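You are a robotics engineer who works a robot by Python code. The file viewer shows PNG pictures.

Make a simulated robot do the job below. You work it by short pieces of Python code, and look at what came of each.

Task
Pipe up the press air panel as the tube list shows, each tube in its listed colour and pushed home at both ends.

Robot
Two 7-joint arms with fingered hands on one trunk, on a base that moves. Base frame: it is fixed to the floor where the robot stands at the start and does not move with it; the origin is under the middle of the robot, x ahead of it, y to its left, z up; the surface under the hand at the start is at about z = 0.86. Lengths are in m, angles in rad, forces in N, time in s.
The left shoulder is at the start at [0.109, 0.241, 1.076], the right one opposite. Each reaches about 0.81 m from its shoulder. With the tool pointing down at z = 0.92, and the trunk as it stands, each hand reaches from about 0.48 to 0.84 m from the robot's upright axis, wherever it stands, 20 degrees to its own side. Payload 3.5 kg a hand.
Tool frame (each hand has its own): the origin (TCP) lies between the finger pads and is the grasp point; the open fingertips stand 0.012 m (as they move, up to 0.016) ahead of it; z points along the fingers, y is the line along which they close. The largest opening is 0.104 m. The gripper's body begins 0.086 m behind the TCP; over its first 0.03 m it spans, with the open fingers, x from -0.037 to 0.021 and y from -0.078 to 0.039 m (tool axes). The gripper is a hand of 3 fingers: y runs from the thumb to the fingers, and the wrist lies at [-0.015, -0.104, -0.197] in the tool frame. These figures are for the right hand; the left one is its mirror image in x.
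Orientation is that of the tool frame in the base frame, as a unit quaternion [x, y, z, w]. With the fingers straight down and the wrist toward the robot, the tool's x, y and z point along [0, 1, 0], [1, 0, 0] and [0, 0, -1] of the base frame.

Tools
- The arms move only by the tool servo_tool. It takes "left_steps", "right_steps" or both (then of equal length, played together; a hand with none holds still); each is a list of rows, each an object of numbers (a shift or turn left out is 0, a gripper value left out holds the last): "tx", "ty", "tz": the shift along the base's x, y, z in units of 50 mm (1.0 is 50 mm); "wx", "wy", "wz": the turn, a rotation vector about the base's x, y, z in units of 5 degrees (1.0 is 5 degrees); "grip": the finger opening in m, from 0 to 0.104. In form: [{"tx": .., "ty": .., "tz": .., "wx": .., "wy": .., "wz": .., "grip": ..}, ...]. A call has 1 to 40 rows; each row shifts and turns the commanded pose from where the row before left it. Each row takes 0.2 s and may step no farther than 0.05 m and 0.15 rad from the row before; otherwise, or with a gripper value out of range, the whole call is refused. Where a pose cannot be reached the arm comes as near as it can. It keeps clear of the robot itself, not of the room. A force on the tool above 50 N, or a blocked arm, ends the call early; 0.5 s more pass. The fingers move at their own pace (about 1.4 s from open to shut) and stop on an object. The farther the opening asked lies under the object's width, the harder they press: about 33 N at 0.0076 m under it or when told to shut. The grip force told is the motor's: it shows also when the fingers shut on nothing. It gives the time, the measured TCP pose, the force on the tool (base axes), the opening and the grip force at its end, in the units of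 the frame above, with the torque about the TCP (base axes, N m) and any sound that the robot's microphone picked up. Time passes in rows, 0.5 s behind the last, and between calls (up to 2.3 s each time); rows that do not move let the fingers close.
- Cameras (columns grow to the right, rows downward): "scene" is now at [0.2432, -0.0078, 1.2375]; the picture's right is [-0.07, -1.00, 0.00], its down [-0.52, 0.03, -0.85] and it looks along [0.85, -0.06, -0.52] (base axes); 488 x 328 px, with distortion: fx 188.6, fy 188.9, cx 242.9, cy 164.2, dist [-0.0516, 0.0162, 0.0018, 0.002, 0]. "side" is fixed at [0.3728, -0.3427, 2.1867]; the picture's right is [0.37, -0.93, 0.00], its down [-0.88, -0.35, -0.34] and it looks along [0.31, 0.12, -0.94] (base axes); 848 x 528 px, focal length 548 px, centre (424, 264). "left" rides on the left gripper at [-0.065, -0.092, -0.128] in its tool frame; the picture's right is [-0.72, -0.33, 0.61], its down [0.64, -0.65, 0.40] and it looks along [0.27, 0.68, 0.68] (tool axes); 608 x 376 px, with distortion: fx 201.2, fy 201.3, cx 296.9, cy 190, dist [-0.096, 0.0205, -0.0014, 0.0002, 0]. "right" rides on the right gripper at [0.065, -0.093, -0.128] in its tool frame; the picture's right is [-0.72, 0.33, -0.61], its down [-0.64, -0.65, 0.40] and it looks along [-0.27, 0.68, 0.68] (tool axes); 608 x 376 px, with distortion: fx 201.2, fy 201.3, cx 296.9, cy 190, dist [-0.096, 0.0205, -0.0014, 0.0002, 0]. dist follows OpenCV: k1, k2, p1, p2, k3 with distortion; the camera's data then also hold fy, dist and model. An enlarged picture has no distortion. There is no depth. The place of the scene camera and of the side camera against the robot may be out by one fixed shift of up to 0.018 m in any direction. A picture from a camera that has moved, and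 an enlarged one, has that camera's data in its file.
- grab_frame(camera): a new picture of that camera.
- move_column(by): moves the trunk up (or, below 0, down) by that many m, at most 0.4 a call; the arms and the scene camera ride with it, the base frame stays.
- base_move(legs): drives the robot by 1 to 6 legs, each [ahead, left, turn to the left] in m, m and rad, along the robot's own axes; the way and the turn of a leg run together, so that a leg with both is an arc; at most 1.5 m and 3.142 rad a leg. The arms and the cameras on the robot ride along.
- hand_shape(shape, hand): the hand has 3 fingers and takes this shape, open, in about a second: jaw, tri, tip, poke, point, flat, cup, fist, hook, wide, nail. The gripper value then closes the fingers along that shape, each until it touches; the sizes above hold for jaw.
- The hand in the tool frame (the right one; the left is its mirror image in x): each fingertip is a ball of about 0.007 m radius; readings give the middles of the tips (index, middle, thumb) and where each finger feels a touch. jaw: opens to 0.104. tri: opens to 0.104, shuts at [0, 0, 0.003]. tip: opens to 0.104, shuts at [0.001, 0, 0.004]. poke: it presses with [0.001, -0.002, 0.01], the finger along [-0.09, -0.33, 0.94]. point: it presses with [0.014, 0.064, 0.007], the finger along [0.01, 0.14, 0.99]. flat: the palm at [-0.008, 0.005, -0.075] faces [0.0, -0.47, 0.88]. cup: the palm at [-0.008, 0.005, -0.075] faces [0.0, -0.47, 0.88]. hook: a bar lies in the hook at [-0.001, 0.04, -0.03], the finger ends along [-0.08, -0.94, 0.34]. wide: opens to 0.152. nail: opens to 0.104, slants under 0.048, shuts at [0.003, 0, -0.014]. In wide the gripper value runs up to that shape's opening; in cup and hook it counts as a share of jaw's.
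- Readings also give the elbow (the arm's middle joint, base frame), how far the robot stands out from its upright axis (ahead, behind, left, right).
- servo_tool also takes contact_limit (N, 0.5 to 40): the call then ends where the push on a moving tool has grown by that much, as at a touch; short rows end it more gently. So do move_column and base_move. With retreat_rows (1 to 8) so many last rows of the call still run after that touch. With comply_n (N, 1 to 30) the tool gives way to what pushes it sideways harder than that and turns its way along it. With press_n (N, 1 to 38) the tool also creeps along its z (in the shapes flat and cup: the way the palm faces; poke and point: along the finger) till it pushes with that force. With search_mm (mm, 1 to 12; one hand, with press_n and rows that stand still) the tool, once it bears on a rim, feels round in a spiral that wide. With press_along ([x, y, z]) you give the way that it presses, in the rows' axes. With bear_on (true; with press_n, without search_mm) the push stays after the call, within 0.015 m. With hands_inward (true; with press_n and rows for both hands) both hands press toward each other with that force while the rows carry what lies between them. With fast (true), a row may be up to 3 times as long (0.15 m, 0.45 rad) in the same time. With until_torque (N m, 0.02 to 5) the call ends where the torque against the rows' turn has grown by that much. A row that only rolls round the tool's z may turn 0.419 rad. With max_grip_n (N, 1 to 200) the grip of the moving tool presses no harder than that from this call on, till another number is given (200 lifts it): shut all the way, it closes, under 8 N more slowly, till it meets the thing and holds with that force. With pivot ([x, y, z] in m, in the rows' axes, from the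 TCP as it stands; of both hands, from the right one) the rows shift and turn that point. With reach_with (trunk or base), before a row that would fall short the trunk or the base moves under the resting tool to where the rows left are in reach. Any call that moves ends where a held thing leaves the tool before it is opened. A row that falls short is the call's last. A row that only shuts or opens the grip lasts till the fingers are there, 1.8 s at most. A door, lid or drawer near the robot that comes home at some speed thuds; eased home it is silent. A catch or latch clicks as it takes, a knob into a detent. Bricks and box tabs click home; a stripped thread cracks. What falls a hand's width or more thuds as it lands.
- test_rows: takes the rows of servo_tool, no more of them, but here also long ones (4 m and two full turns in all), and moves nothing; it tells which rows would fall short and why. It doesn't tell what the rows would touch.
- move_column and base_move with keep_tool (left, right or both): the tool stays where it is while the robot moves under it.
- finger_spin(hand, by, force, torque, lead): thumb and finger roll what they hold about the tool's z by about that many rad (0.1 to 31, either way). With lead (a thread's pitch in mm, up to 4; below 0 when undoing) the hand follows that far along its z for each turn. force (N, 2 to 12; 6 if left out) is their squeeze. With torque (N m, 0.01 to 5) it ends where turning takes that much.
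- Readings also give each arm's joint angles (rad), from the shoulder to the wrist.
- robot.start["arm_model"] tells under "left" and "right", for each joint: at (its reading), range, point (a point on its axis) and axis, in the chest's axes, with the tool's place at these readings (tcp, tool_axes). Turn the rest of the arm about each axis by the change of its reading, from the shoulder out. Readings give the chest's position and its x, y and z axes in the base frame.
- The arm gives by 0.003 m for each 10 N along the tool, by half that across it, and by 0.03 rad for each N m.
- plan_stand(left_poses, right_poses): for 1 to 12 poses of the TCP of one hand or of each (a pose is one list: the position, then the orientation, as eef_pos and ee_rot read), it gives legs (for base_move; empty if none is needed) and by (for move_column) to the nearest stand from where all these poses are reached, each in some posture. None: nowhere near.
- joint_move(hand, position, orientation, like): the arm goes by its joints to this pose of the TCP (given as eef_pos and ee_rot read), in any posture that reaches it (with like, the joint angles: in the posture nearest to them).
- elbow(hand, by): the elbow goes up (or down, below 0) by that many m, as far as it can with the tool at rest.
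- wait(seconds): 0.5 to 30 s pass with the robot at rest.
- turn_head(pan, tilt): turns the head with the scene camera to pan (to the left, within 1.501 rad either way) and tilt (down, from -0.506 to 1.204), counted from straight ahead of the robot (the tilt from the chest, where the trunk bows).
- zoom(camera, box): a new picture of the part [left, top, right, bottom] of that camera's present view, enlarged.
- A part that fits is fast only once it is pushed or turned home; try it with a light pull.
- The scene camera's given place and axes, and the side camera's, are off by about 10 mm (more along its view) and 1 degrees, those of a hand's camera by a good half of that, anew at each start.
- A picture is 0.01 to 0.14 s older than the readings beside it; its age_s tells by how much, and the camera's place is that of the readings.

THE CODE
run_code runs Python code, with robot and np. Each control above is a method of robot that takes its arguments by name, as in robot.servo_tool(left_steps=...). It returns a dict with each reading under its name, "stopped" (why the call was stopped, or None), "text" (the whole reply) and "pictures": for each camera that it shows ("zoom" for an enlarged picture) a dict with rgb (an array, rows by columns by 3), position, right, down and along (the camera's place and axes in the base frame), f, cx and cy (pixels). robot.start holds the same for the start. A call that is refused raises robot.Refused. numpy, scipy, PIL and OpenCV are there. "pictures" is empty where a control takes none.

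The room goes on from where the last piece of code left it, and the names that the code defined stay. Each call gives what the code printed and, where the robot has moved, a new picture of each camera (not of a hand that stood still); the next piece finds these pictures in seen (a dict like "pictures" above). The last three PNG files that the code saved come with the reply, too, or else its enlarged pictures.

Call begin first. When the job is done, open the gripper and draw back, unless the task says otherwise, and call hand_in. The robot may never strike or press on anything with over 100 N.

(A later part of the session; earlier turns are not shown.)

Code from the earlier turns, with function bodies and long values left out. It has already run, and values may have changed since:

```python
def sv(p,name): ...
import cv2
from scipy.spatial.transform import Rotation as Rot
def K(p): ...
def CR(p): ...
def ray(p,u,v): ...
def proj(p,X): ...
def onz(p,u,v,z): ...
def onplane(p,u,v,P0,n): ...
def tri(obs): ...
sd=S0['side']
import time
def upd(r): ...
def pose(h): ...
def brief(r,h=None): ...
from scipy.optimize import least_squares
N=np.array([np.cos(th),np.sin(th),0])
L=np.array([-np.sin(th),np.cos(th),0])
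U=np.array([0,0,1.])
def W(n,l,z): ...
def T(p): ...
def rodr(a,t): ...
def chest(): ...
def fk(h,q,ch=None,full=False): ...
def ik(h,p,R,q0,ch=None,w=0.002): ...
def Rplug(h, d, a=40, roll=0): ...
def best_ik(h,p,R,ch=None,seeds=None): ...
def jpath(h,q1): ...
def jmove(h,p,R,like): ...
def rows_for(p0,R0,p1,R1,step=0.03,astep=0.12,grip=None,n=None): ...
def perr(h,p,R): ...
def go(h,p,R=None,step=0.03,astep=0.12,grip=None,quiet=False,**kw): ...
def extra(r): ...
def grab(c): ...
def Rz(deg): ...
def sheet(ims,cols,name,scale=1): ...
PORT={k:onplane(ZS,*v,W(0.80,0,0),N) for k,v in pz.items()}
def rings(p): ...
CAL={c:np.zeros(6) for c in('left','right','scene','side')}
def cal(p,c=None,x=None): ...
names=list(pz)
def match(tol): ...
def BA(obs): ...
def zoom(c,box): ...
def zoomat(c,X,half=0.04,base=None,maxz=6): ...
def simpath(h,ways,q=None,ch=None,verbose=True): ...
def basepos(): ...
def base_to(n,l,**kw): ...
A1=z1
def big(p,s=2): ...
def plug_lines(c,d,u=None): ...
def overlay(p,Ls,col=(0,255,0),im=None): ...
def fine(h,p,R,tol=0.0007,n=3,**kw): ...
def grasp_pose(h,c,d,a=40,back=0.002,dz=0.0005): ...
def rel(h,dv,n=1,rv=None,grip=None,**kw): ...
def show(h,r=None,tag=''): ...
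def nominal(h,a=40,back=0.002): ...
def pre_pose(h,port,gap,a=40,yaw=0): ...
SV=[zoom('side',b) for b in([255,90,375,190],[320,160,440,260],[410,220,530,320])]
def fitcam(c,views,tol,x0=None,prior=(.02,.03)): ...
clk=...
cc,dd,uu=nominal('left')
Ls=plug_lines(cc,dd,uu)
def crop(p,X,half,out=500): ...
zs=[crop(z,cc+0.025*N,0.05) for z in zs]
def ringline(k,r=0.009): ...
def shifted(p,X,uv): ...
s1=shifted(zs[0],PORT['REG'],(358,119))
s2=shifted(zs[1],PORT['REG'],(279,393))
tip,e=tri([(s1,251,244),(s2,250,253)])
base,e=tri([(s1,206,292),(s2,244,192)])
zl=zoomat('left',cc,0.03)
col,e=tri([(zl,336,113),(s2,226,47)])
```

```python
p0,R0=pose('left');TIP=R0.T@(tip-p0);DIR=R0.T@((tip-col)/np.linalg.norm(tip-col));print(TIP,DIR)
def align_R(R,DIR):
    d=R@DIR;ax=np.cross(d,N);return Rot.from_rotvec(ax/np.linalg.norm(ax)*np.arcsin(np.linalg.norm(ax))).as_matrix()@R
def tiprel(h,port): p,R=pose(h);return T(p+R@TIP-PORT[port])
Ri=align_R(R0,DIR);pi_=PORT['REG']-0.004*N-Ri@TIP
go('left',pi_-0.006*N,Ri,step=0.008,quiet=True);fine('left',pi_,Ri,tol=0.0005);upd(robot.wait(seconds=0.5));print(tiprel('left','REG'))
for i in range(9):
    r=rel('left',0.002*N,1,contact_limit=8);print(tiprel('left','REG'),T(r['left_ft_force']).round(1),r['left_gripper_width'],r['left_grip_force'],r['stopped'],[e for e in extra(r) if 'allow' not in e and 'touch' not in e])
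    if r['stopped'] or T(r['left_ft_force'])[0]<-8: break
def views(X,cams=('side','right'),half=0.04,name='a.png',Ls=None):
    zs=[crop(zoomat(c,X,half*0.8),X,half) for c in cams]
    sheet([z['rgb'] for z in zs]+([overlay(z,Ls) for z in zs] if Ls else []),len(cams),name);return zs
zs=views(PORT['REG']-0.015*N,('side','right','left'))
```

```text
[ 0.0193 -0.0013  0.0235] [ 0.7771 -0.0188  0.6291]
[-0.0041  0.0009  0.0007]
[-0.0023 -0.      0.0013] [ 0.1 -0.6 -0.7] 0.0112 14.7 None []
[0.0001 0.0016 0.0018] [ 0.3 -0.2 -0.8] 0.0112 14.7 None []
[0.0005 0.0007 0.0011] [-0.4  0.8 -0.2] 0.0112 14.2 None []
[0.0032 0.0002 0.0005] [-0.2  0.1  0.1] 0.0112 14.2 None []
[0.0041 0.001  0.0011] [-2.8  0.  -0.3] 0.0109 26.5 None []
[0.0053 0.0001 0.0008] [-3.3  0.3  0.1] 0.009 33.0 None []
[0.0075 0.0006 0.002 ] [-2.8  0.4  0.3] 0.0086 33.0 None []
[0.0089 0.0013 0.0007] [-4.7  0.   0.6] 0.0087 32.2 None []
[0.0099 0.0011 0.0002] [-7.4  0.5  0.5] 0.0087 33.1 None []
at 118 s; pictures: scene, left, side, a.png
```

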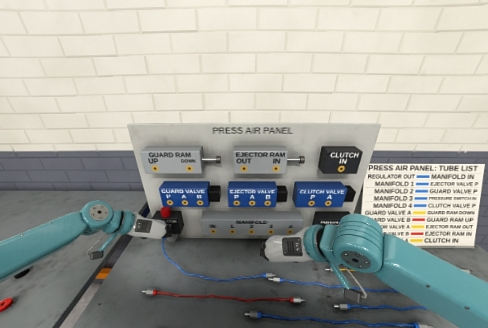

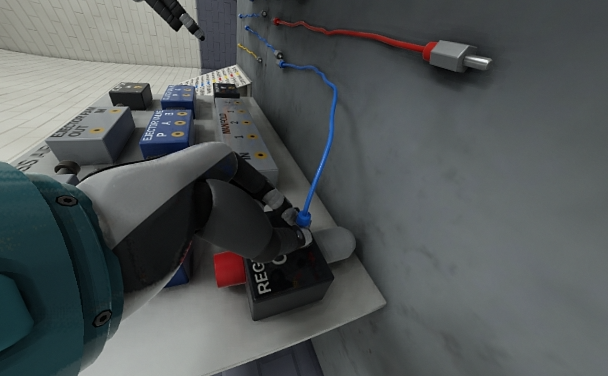

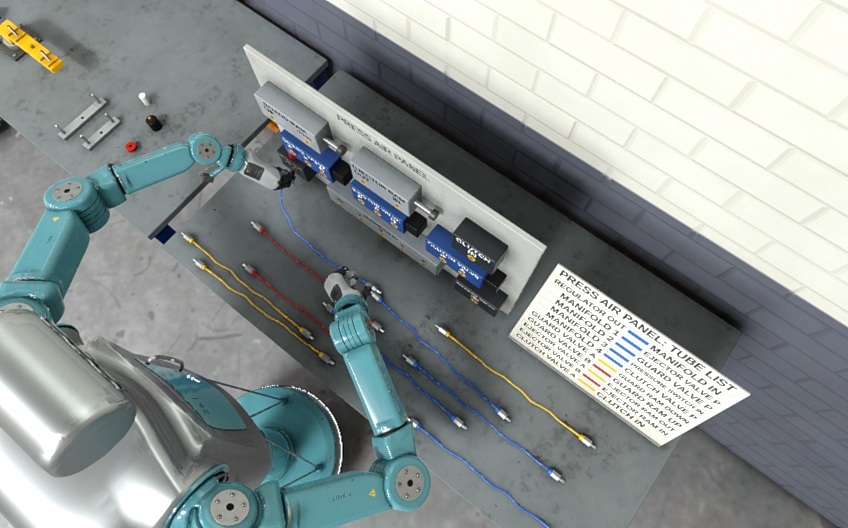

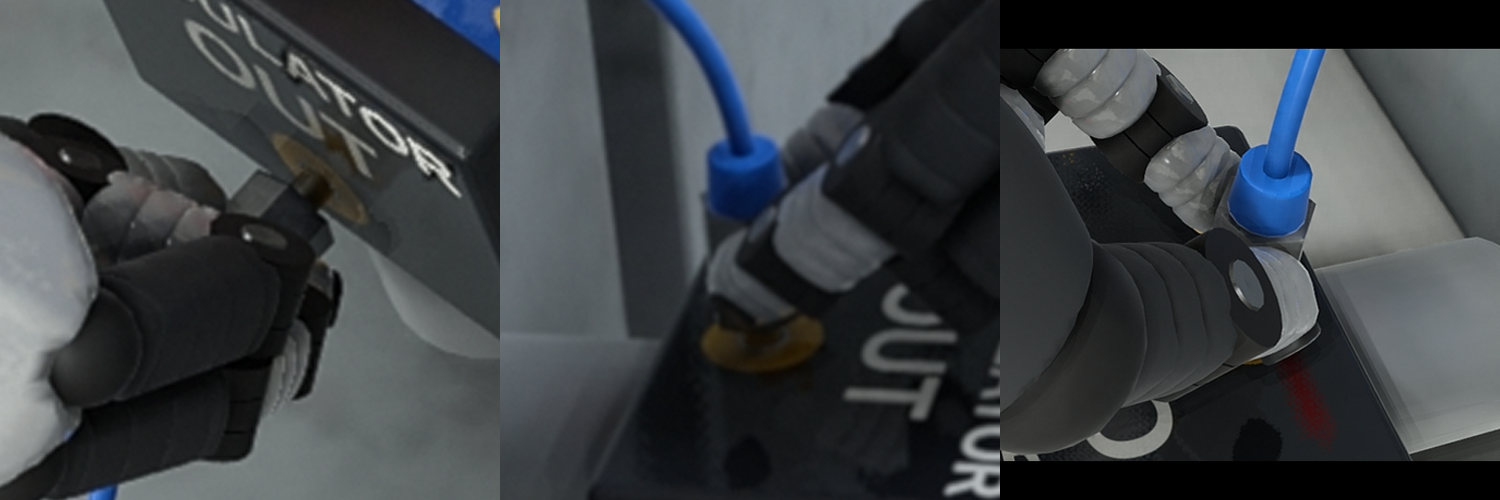

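```python
def ex2(r): return [e for e in extra(r) if 'allow' not in e and '_touch' not in e]
for i in range(9):
    r=rel('left',0.0015*N,1);Fn=T(r['left_ft_force']);print(tiprel('left','REG'),Fn.round(1),r['left_gripper_width'],r['left_grip_force'],r['left_fingertips'][0],r['left_fingertips'][2],r['stopped'],ex2(r))
    if r['stopped'] or Fn[0]<-20 or ex2(r): break
print(r['text'])
zs=views(PORT['REG']-0.015*N,('side','right','left'))
```

```text
[0.0105 0.0009 0.0005] [-9.4  0.5  2.1] 0.0087 33.1 [-0.0018, 0.0111, 0.003] [-0.0021, -0.0119, 0.0027] None []
[0.0116 0.0008 0.0016] [-10.6   1.1   2.1] 0.0088 32.7 [-0.0017, 0.0095, 0.0024] [-0.0021, -0.0119, 0.0027] None []
[0.012  0.0007 0.0019] [-10.5   0.3   1.5] 0.0091 33.0 [-0.0017, 0.0095, 0.0024] [-0.0021, -0.0119, 0.0027] None []
[0.0148 0.0012 0.0011] [-9.7 -0.1  1.2] 0.0091 33.2 [-0.0017, 0.0095, 0.0024] [-0.0021, -0.0119, 0.0027] None ['heard: snap']
time: 120.2
left_eef_pos: [0.8823, 0.2359, 0.9491]
left_ee_rot: [0.933, -0.137, 0.33, 0.045]
left_ft_force: [-9.4, 2.5, 1.2]
left_moment: [-0.01, 0.04, -0.01]
left_gripper_width: 0.0091
left_grip_force: 33.2
left_shape: tip
left_fingertips: [[-0.0017, 0.0095, 0.0024], [0.0078, -0.0019, -0.0576], [-0.0021, -0.0119, 0.0027]]
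left_touch: [[-0.0025, 0.0065, 0.0042], -, [-0.0031, -0.008, 0.0034]]
left_joint angles: [1.182, 0.766, -1.278, 1.1, 2.005, -0.71, -1.904]
left_elbow: [0.5641, 0.4911, 1.1721]
right_eef_pos: [0.6688, -0.065, 1.0191]
right_ee_rot: [0.129, 0.93, -0.047, 0.34]
right_ft_force: [-0.6, -0.3, 0.7]
right_moment: [-0.03, 0.02, 0.0]
right_gripper_width: 0.0304
right_grip_force: 0.0
right_shape: tip
right_fingertips: [[-0.0005, 0.0215, 0.0033], [-0.0093, -0.0042, -0.0465], [0.0, -0.0236, 0.0025]]
right_joint angles: [0.937, 0.675, -0.998, 1.969, 0.887, -0.941, -0.7]
right_elbow: [0.3209, -0.3106, 1.1182]
left joints allow a turn about the tool's z of: [2.967, -6.283]
trunk travel left (down, up): [-0.367, 0.387]
robot x, y, heading: [0.1951, 0.1513, -0.276]
stands out: [0.654, 0.24, 0.498, 0.483]
chest position: [0.2195, 0.1429, 1.2738]
chest axes: [[0.9597, -0.2699, -0.0789], [0.2707, 0.9627, 0.0001], [0.076, -0.0215, 0.9969]]
head pan, tilt: [0.0, 0.449]
heard: snap
at 120 s; pictures: scene, left, side, a.png
```

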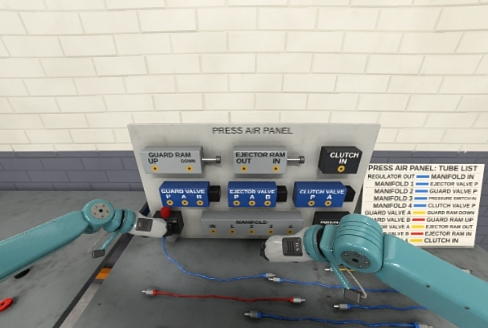

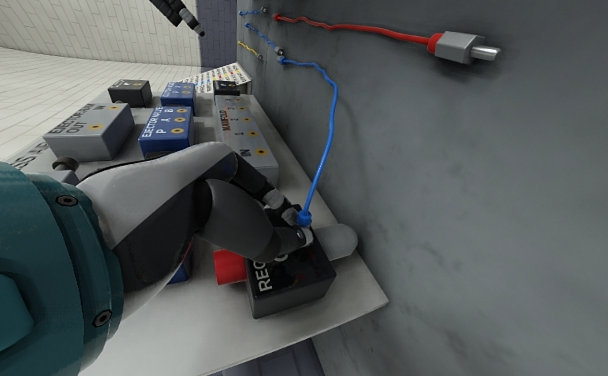

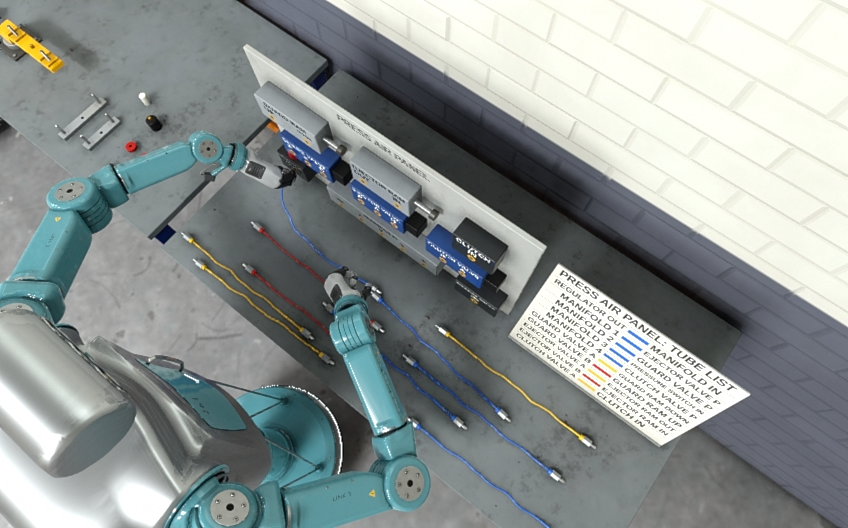

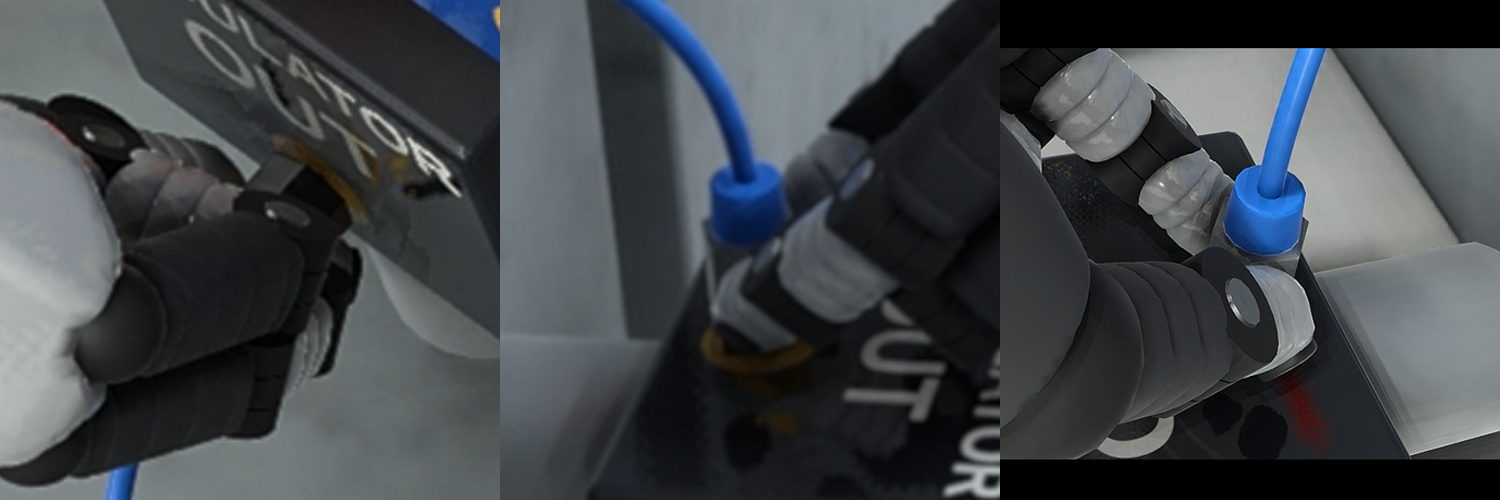

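```python
def stepn(h,port,dn):
    r=rel(h,dn*N,1);Fn=T(r[h+'_ft_force']);print(tiprel(h,port),Fn.round(1),r[h+'_gripper_width'],r[h+'_grip_force'],r['stopped'],ex2(r));return r,Fn
for i in range(3):
    r,Fn=stepn('left','REG',0.0015)
    if Fn[0]<-15: break
for i in range(10):
    r,Fn=stepn('left','REG',-0.0015)
    if Fn[0]>3.5: break
for i in range(3):
    r,Fn=stepn('left','REG',0.001)
    if Fn[0]<1: break
r=rel('left',[0,0,0],1,grip=0.026);show('left',r)
p,R=pose('left');r=rel('left',-0.05*R[:,2],4);show('left',r)
zs=views(PORT['REG']-0.015*N,('side','right','left'))
```

```text
[0.016  0.0002 0.0008] [-9.2 -0.2  0.7] 0.0091 33.2 None []
[0.0162 0.0002 0.0008] [-12.   -0.4   1.9] 0.009 33.1 None []
[0.0165 0.0002 0.0008] [-15.4   1.5   1.6] 0.0089 32.8 None []
[0.0162 0.0003 0.0008] [-13.    0.1   1.9] 0.0089 33.2 None []
[0.0159 0.0004 0.0006] [-10.8   0.6   2.4] 0.0088 32.7 None []
[0.0157 0.0003 0.0006] [-8.3  1.   2.8] 0.0088 32.7 None []
[0.0155 0.0004 0.0006] [-6.5  0.9  2.2] 0.0088 32.8 None []
[0.0151 0.0016 0.0022] [-4.6  0.2 -0.4] 0.0088 32.8 None []
[0.0132 0.0008 0.0009] [ 0.6  0.6 -1.1] 0.0085 14.4 None []
[ 0.014  -0.0026  0.0055] [ 0.5 -6.6  6.8] 0.0081 0.1 None []
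[ 0.0139 -0.0024  0.0066] [-0.7 -2.5  2.8] 0.0008 10.7 stopped in row 1 (left hand): the held thing left the tool; the commanded pose is now the measured one ['stopped in row 1 (left hand): the held thing left the tool; the commanded pose is now the measured one']
[ 0.0115 -0.0019  0.0079] [ 0.  -2.   3.2] 0.0001 4.9 None []
[ 0.0106 -0.0009  0.0083] [-0.1 -1.   3.5] 0.0001 4.7 None []
[ 0.011  -0.0009  0.0084] [-1.  -1.4  2.5] 0.0001 4.8 None []
 left T [0.7833 0.4641 0.9532] F [-0.2 -0.2  0. ] w 0.0278 gf 0.1 tips [0.0004, 0.0202, 0.0039] [-0.0001, -0.0223, 0.0034] stop None []
 left T [0.7502 0.4652 0.9919] F [-0.   0.4 -0.8] w 0.0276 gf 0.0 tips [0.0004, 0.0202, 0.0039] [-0.0004, -0.0209, 0.004] stop None []
at 130 s; pictures: scene, left, side, a.png
```

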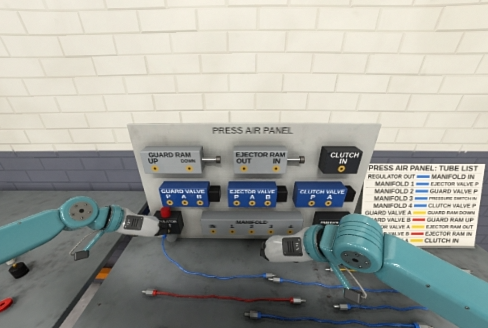

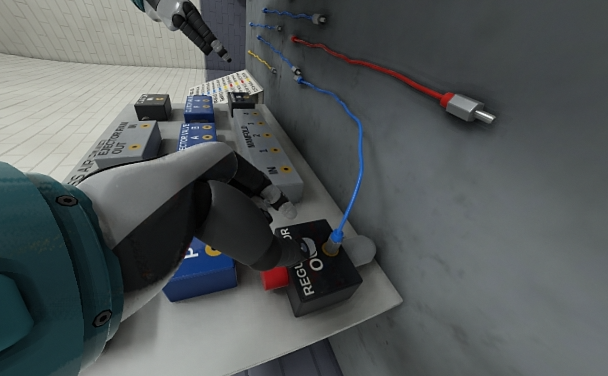

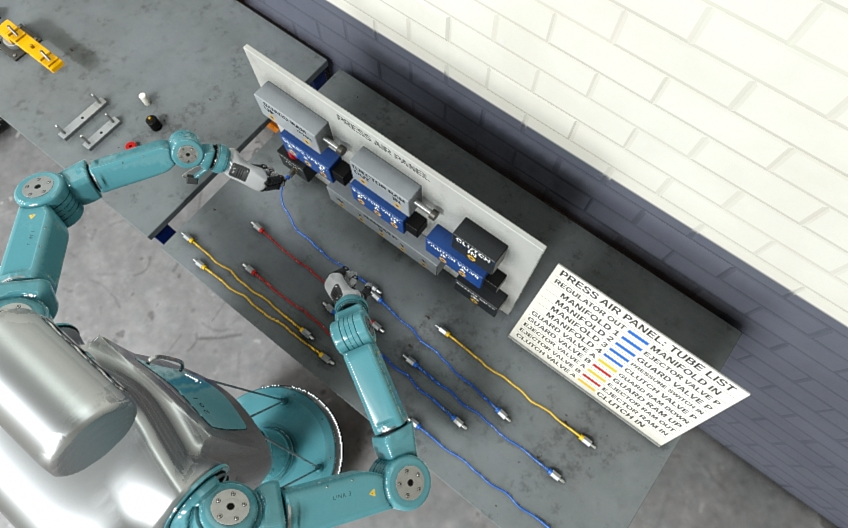

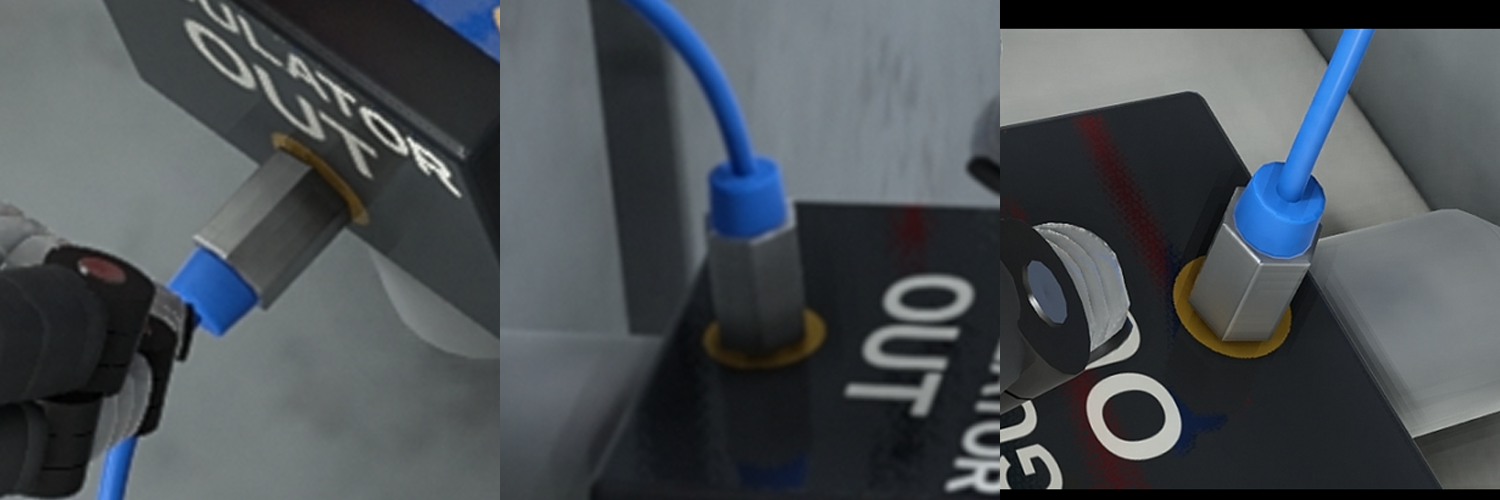

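```python
def quiet_extra(r): return ex2(r)
def go(h,p,R=None,step=0.03,astep=0.12,grip=None,quiet=True,**kw):
    p0,R0=pose(h);R=R0 if R is None else R
    rows=rows_for(p0,R0,p,R,step,astep,grip)
    while rows:
        r=upd(robot.servo_tool(**{h+'_steps':rows[:40]},**kw));rows=rows[40:]
        if r['stopped']: break
    e=perr(h,p,R);F=T(r[h+'_ft_force'])
    if not quiet or r['stopped'] or e[0]>0.006 or e[1]>0.03 or ex2(r) or np.linalg.norm(F)>3:
        print(f"go {h} T={T(pose(h)[0])} err={e[0]:.4f},{e[1]:.3f} F={F.round(1)} w={r[h+'_gripper_width']} gf={r[h+'_grip_force']} q={np.round(r[h+'_joint angles'],2)} stop={r['stopped']}",ex2(r))
    return r
go('left',W(0.66,0.52,1.10),Rplug('left',N))
go('right',W(0.62,-0.08,1.10),Rplug('right',N))
upd(robot.turn_head(pan=0.0,tilt=0.75))
X=W(0.69,0.11,0.868)
zs=views(X,('side','scene','right'),0.07)
```

```text
at 135 s; pictures: scene, right, left, side, a.png
```

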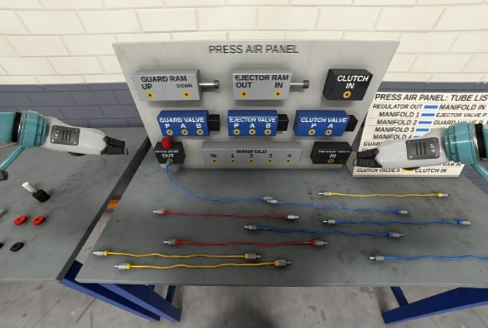

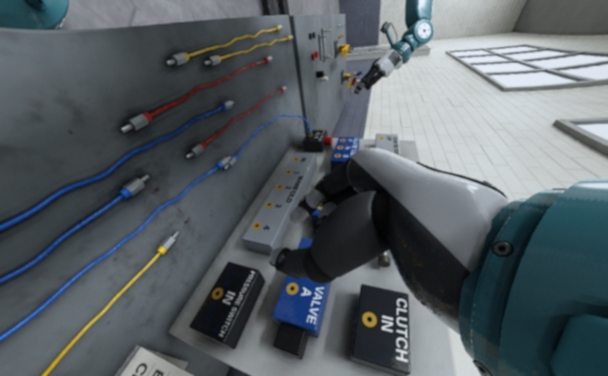

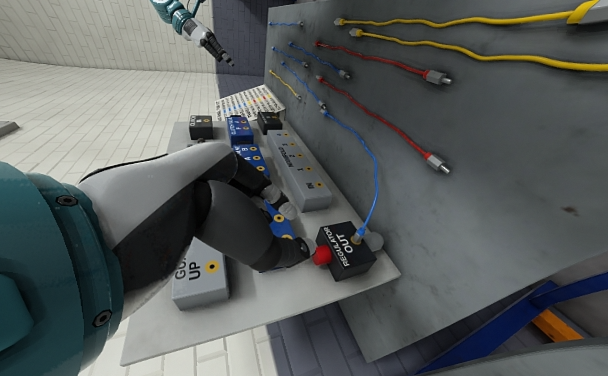

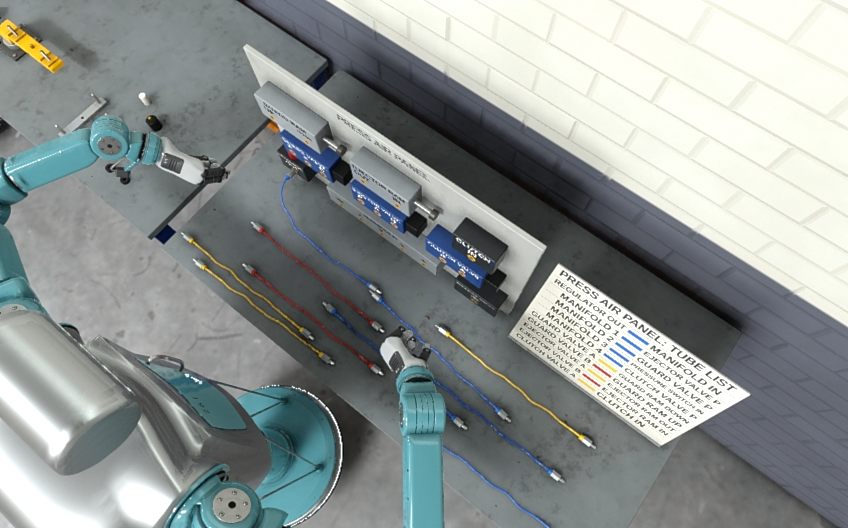

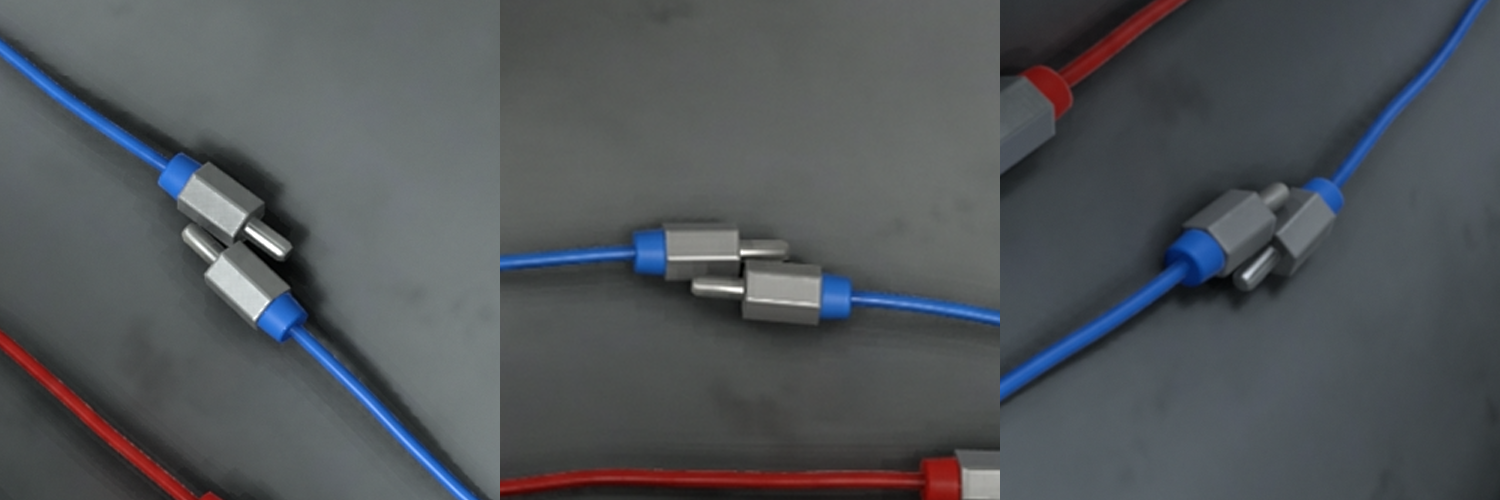

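```python
from scipy.ndimage import map_coordinates,gaussian_filter
from scipy.optimize import minimize
def lproj(p,X):
    c=(X-p['position'])@CR(p);return np.c_[p['f']*c[:,0]/c[:,2]+p['cx'],p['f']*c[:,1]/c[:,2]+p['cy']]
def prep(p,X,sig_mm):
    pxmm=p['f']/np.linalg.norm(X-p['position'])/1000;im=np.sqrt(p['rgb'].astype(np.float32)/255)
    im=cv2.GaussianBlur(im,(0,0),max(0.7,sig_mm*pxmm));s=max(0.7,sig_mm*pxmm)
    return cv2.Sobel(im,cv2.CV_32F,1,0,ksize=3)*s/8,cv2.Sobel(im,cv2.CV_32F,0,1,ksize=3)*s/8,im.max(2)-im.min(2)
def sil(p,c,d,parts='all'):
    v=c-p['position'];v/=np.linalg.norm(v);s=np.cross(d,v);s/=np.linalg.norm(s);f=np.cross(s,d);f*=-np.sign(f@v);P=[];Tn=[];Wt=[]
    back=d@v>0
    u=U-d*(U@d);u/=np.linalg.norm(u);w=np.cross(d,u);hx=np.array([.008*(np.cos(t)*u+np.sin(t)*w) for t in np.arange(6)*np.pi/3])
    for sg in(1,-1):
        for x in np.linspace(.0135,.0215,7): P.append(c+x*d+sg*.003*s);Tn.append(d);Wt.append(1)
        for x in np.linspace(-.017,-.012,5): P.append(c+x*d+sg*(.0052+(x+.018)*.11)*s);Tn.append(d);Wt.append(1)
        o=hx[np.argmax(sg*hx@s)]
        for x in np.linspace(-.008,.008,8): P.append(c+x*d+o);Tn.append(d);Wt.append(.7)
    for t in np.linspace(-1.1,1.1,7):
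        rad=np.cos(t)*f+np.sin(t)*s;tan=-np.sin(t)*f+np.cos(t)*s
        P.append(c-.018*d+.0052*(rad-2*np.cos(t)*f*back));Tn.append(tan+2*np.sin(t)*f*back);Wt.append(1 if abs(t)>.5 else 0)
        if back: P.append(c-.010*d+.0061*rad)
        else: P.append(c-.010*d+.0075*rad)
        Tn.append(tan);Wt.append(1)
        P.append(c+.010*d+.0075*rad);Tn.append(tan);Wt.append(.5)
    for t in(-.001,0,.001): P.append(c+.024*d+t*s);Tn.append(s);Wt.append(1)
    return np.array(P),np.array(Tn),np.array(Wt)
def samp(im,uv): return cv2.remap(im,uv[:,0].astype(np.float32)[None],uv[:,1].astype(np.float32)[None],cv2.INTER_LINEAR)[0]
def score(p,G,c,d):
    P,Tn,Wt=sil(p,c,d);uv=lproj(p,P);t=lproj(p,P+1e-4*Tn)-uv;t/=np.linalg.norm(t,axis=1)[:,None]+1e-12
    gx,gy=samp(G[0],uv),samp(G[1],uv);gn=np.linalg.norm(-gx*t[:,1:2]+gy*t[:,0:1],axis=1);gt=np.linalg.norm(gx*t[:,0:1]+gy*t[:,1:2],axis=1)
    g=np.clip(gn-gt,0,None);sc=(Wt*g/(g+0.03)).sum()/Wt.sum()
    v=c-p['position'];v/=np.linalg.norm(v);s=np.cross(d,v);s/=np.linalg.norm(s)
    sat=samp(G[2],lproj(p,np.array([c-.0145*d+k*.0035*s for k in(-1,0,1)]+[c+k*.004*s+x*d for k in(-1,1) for x in(0,.005)])))
    return sc+0.25*(np.clip(sat[:3]/.2,0,1).mean()-np.clip(sat[3:]/.2,0,1).mean())
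def dvec(yaw,pitch=0): return np.cos(pitch)*(np.cos(yaw)*N+np.sin(yaw)*L)+np.sin(pitch)*U
def fit_table(ps,c0,yaw0,rng=0.008,arng=0.35,z=0.868):
    t0=T(c0);G=[prep(p,c0,1.2) for p in ps]
    def f(x): c=W(x[0]*1e-3+t0[0],x[1]*1e-3+t0[1],z);d=dvec(yaw0+x[2]*0.02);return -sum(score(p,g,c,d) for p,g in zip(ps,G))/len(ps)
    R_=rng*1000;cand=[(f((a,b,y)),(a,b,y)) for a in np.arange(-R_,R_+.1,2) for b in np.arange(-R_,R_+.1,2) for y in np.arange(-arng/.02,arng/.02+.1,7) ]
    cand.sort();G=[prep(p,c0,0.5) for p in ps]
    best=min((minimize(f,x,method='Nelder-Mead',options=dict(initial_simplex=np.array(x)+np.vstack([np.zeros(3),np.diag([1,1,2.5])]),xatol=.05,fatol=1e-4)) for _,x in cand[:5]),key=lambda s:s.fun)
    x=best.x;return W(x[0]*1e-3+t0[0],x[1]*1e-3+t0[1],z),yaw0+x[2]*0.02,-best.fun
t0=time.time()
for i,(hx,nm) in enumerate([((220,203),'side'),((202,252),'scene'),((307,228),'right')]):
    c0_=onz(zs[i],*hx,0.868);c,y,s=fit_table([zs[i]],c0_,-np.pi/2,0.004);print(nm,T(c),np.degrees(y),s,time.time()-t0)
    if i==0: cb,yb=c,y
c2,y2,s=fit_table([zs[0]],onz(zs[0],246,283,0.868),np.pi/2,0.004);print(T(c2),np.degrees(y2),s)
sheet([overlay(z,plug_lines(cb,dvec(yb))+plug_lines(c2,dvec(y2))) for z in zs],3,'a.png')
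print(fit_table([A1],W(.736,.536,.868),np.pi/2,0.004)[1:],T(fit_table([A1],W(.736,.536,.868),np.pi/2,0.004)[0]))
```

```text
side [0.6951 0.125  0.868 ] -89.20067620212235 1.0072221985729306 0.5635600090026855
scene [0.6896 0.1238 0.868 ] -88.87456317114787 0.8596811443757977 0.9707860946655273
right [0.6947 0.1275 0.868 ] -89.32997314926281 0.6694195975196547 1.3302030563354492
[0.6816 0.1043 0.868 ] 84.90189227311129 0.9516920703555048
(np.float64(1.5403412505930536), np.float64(0.7548636013217621)) [0.7346 0.5346 0.868 ]
at 135 s; pictures: a.png
```

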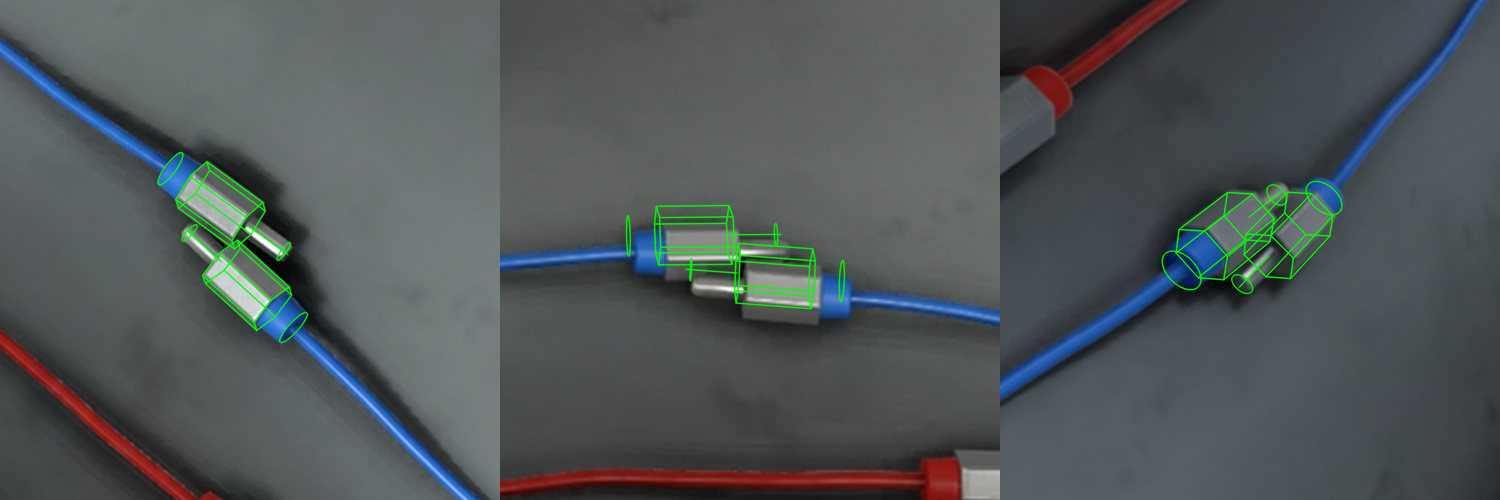

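```python
def chest_at(n,l):
    cp,cR=chest();b,_=basepos();return cp+W(n-b[0],l-b[1],0),cR
pg,Rg=grasp_pose('right',cb,dvec(yb));pg[2]=0.872
pin,Rin=pre_pose('right','MIN',-0.014)
for bl in(0.28,0.36,0.42):
    print('base l',bl);simpath('right',[(pg+0.08*U,Rg),(pg,Rg),(pg+0.08*U,Rg),(pin-0.06*N,Rin),(pin,Rin)],ch=chest_at(0.145,bl))
```

```text
base l 0.28
[0.695 0.129 0.952] [ 0.88  0.13 -1.    1.44 -0.21 -1.79  0.51] 0.0 elbow [0.42 0.02 1.07]
[0.695 0.129 0.872] [ 0.8   0.09 -1.05  1.23 -0.26 -1.59  0.63] 0.0 elbow [0.4  0.03 1.05]
[0.695 0.129 0.952] [ 0.88  0.13 -1.    1.44 -0.2  -1.79  0.51] 0.0 elbow [0.42 0.02 1.07]
[0.726 0.307 0.946] [ 1.1   0.3  -1.31  1.41  0.82 -0.67 -0.66] 0.0 elbow [ 0.45 -0.03  1.12]
[0.786 0.307 0.946] [ 1.18  0.17 -1.29  1.04  1.13 -0.58 -1.02] 0.0 elbow [0.46 0.02 1.14]
base l 0.36
[0.695 0.129 0.952] [ 0.82  0.34 -0.93  1.6  -0.14 -1.73  0.45] 0.0 elbow [0.4  0.04 1.07]
[0.695 0.129 0.872] [ 0.74  0.31 -0.98  1.4  -0.21 -1.54  0.58] 0.0 elbow [0.39 0.05 1.05]
[0.695 0.129 0.952] [ 0.82  0.34 -0.93  1.6  -0.14 -1.73  0.46] 0.0 elbow [0.4  0.04 1.07]
[0.726 0.307 0.946] [ 1.07  0.52 -1.28  1.53  0.97 -0.63 -0.81] 0.0 elbow [ 0.43 -0.01  1.13]
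[0.786 0.307 0.946] [ 1.15  0.38 -1.25  1.19  1.26 -0.6  -1.16] 0.0 elbow [0.45 0.03 1.14]
base l 0.42
[0.695 0.129 0.952] [ 0.78  0.49 -0.87  1.67 -0.08 -1.65  0.42] 0.0 elbow [0.39 0.05 1.07]
[0.695 0.129 0.872] [ 0.7   0.45 -0.93  1.48 -0.16 -1.46  0.54] 0.0 elbow [0.37 0.07 1.05]
[0.695 0.129 0.952] [ 0.78  0.49 -0.87  1.67 -0.08 -1.65  0.42] 0.0 elbow [0.39 0.05 1.07]
[0.726 0.307 0.946] [ 1.04  0.67 -1.23  1.57  1.14 -0.6  -1.  ] 0.0 elbow [0.41 0.01 1.14]
[0.786 0.307 0.946] [ 1.11  0.51 -1.19  1.23  1.39 -0.62 -1.32] 0.0 elbow [0.43 0.06 1.14]
at 135 s; pictures: none, as the robot has not moved
```

```python
base_to(0.145,0.30)
db=dvec(yb)
pg,Rg=grasp_pose('right',cb,db,back=0.016);pg[2]=0.8722
go('right',W(0.66,0.10,1.02),Rplug('right',N-L))
go('right',pg+0.06*U,Rg,grip=0.026);fine('right',pg+0.05*U,Rg);upd(robot.wait(seconds=0.5))
z=crop(zoomat('right',cb,0.03),cb,0.035);c,y,s=fit_table([z],cb,yb,0.004,0.15);print(T(c),np.degrees(y),s)
zz=[overlay(z,plug_lines(c,dvec(y)))]
go('right',pg+0.012*U,Rg,step=0.015);fine('right',pg+0.010*U,Rg)
r=go('right',pg,Rg,step=0.004,contact_limit=3);show('right',r)
zz.append(crop(zoomat('right',cb,0.03),cb,0.035)['rgb'])
sheet(zz,2,'a.png')
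```

```text
base (array([0.1423, 0.2965]), 0.0) None []
[0.6915 0.1262 0.868 ] -97.63826023090378 0.7312904386994642
 right T [0.6948 0.1411 0.8726] F [-0.7  0.5  0.4] w 0.023 gf 0.0 tips [0.0007, 0.0198, 0.0044] [0.0, -0.0212, 0.0024] stop None []
at 146 s; pictures: scene, right, left, side, a.png
```

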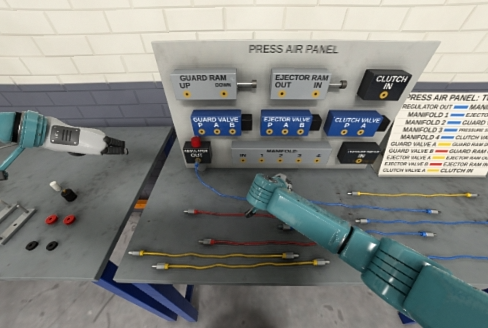

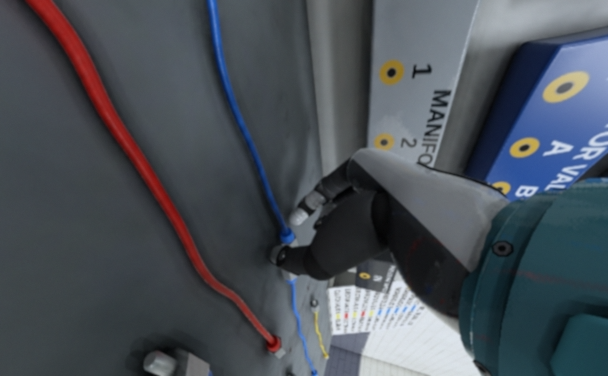

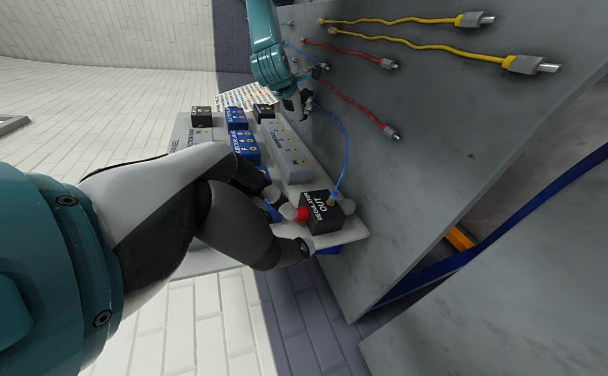

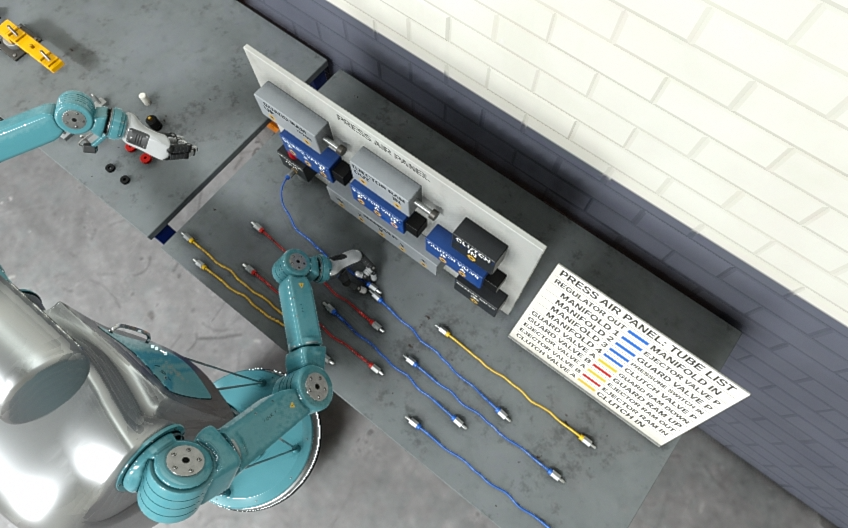

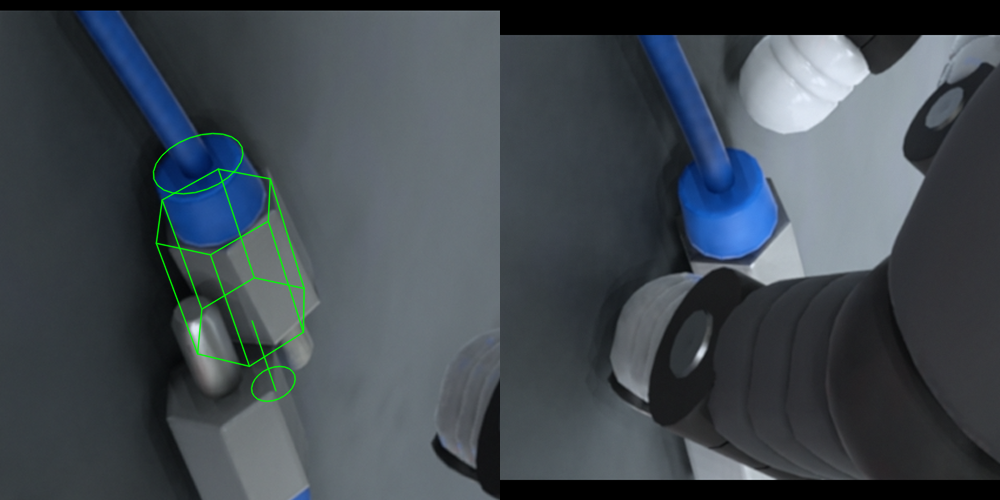

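```python
r=rel('right',[0,0,0],1,grip=0.0,max_grip_n=6);show('right',r)
r=rel('right',0.003*U,1);r=rel('right',0.03*N+0.008*L,5);show('right',r)
r=rel('right',-0.003*U,1);r=rel('right',[0,0,0],1,grip=0.028);show('right',r)
r=rel('right',0.05*U+0.02*L,3);upd(robot.wait(seconds=0.5))
X=cb+0.03*N+0.008*L
z=crop(zoomat('side',X,0.04),X,0.05);cb,yb,s=fit_table([z],X,yb,0.012,0.45);print(T(cb),np.degrees(yb),s)
z2=crop(zoomat('right',cb,0.03),cb,0.035);c,y,s=fit_table([z2],cb,yb,0.002,0.07);print(T(c),np.degrees(y),s)
sheet([overlay(z,plug_lines(cb,dvec(yb))),overlay(z2,plug_lines(cb,dvec(yb))),overlay(z2,plug_lines(c,dvec(y)))],3,'a.png')
```

```text
right T [0.6949 0.1409 0.8725] F [-0.2 -0.7  1.2] w 0.0045 gf 5.3 tips [0.0013, 0.0089, 0.0053] [-0.0001, -0.0115, 0.0039] stop None ['right_touch: [[0.0, 0.0051, 0.0048], -, [0.001, -0.0073, 0.0057]]']
 right T [0.724  0.1533 0.8759] F [ 0.8 -0.4 -0.7] w 0.0016 gf 3.1 tips [0.0013, 0.0089, 0.0053] [-0.0001, -0.0118, 0.0047] stop None ['right_touch: [[0.0003, 0.0045, 0.0049], -, [-0.0002, -0.0069, 0.0043]]']
 right T [0.7244 0.1511 0.8738] F [-0.1 -0.4 -0.2] w 0.0281 gf 0.0 tips [0.0007, 0.0232, 0.0044] [-0.0003, -0.0219, 0.0024] stop None []
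[0.7249 0.133  0.868 ] -83.2244314025132 1.0264647521959587
[0.7216 0.1328 0.868 ] -83.0182094105509 0.6977678790538715
at 153 s; pictures: scene, right, side, a.png
```

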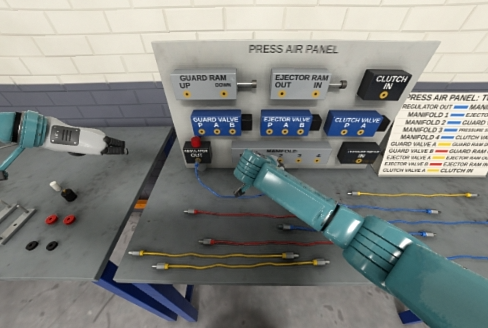

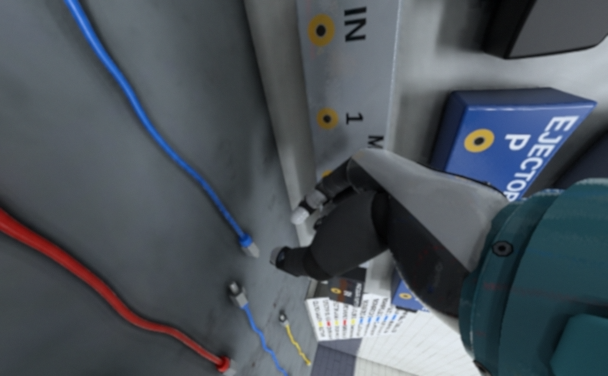

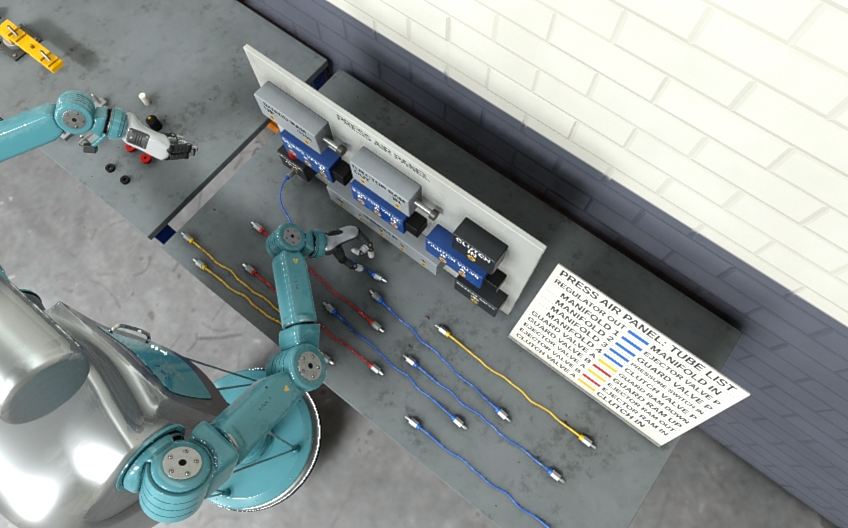

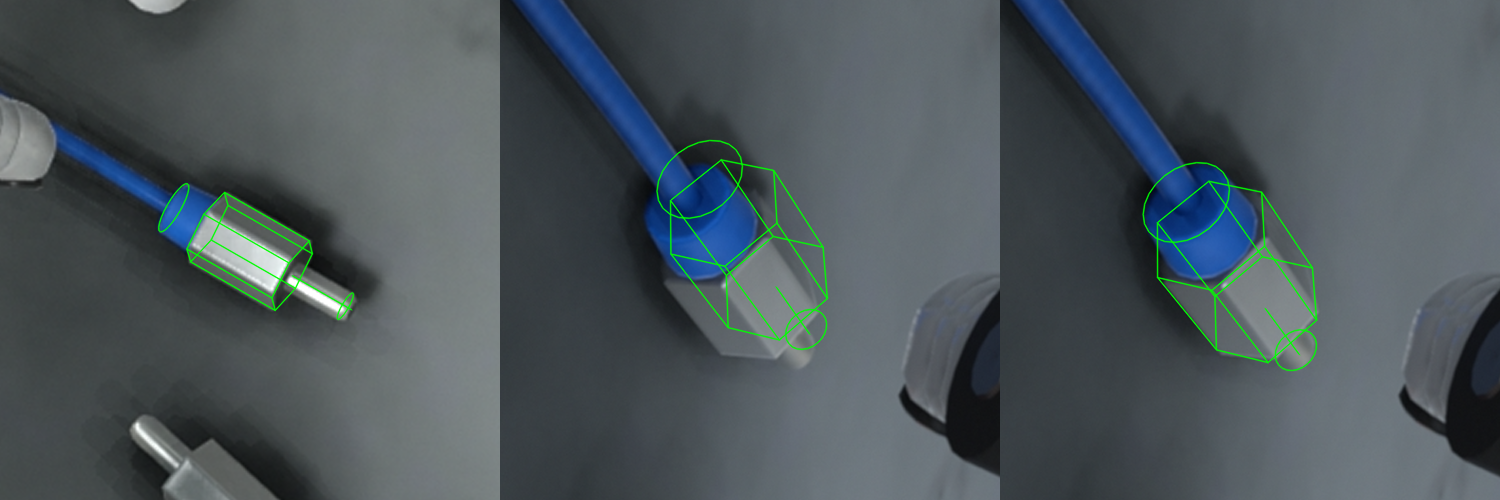

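```python
def fit3d(ps,c0,yaw0,pit0=0,free=(1,1,1,1,1),ntry=8,sp=1.5,reg=0.0,sc=score):
    t0=T(c0);fr=np.array(free,bool);rs=np.random.RandomState(0)
    def un(y): x=np.zeros(5);x[fr]=y;return x
    def par(x): return W(*(t0+x[:3]*1e-3)),dvec(yaw0+x[3]*0.04,pit0+x[4]*0.04)
    def f(y): c,d=par(un(y));return -sum(sc(p,g,c,d) for p,g in zip(ps,G))/len(ps)+reg*np.sum(y**2)
    k=fr.sum();nm=lambda x,s: minimize(f,x,method='Nelder-Mead',options=dict(initial_simplex=x+np.vstack([np.zeros(k),s*np.eye(k)]),xatol=.05,fatol=2e-4))
    G=[prep(p,c0,1.0) for p in ps];c1=sorted((nm(rs.randn(k)*sp*(i>0),1.0) for i in range(ntry)),key=lambda s:s.fun)
    G=[prep(p,c0,0.45) for p in ps];best=min((nm(s.x,0.5) for s in c1[:3]),key=lambda s:s.fun)
    x=un(best.x);c,d=par(x);return c,yaw0+x[3]*0.04,pit0+x[4]*0.04,[round(float(sc(p,g,c,d)),2) for p,g in zip(ps,G)]
c,y,pt,s=fit3d([z,z2],cb,yb);print(T(c),np.degrees([y,pt]),s)
z3=crop(zoomat('left',cb,0.03),cb,0.035)
sheet([overlay(q,plug_lines(c,dvec(y,pt))) for q in(z,z2,z3)],3,'a.png')
# check right camera against ports in this posture
v=grab('right');rg=rings(v);X=np.array([PORT[k] for k in names]);uv=proj(cal(v),X)
for g in rg:
    d=np.linalg.norm(uv-g[:2],axis=1);j=np.argmin(d)
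    if d[j]<12: print(names[j],(g[:2]-uv[j]).round(2),round(np.linalg.norm(X[j]-v['position']),3))
```

```text
[0.725  0.1333 0.8668] [-82.6236   0.4509] [1.01, 0.39]
M2 [-4.97 -2.22] 0.215
EP [-0.35  3.08] 0.205
M1 [-0.83  2.39] 0.186
MIN [-0.55  2.81] 0.177
at 153 s; pictures: a.png
```

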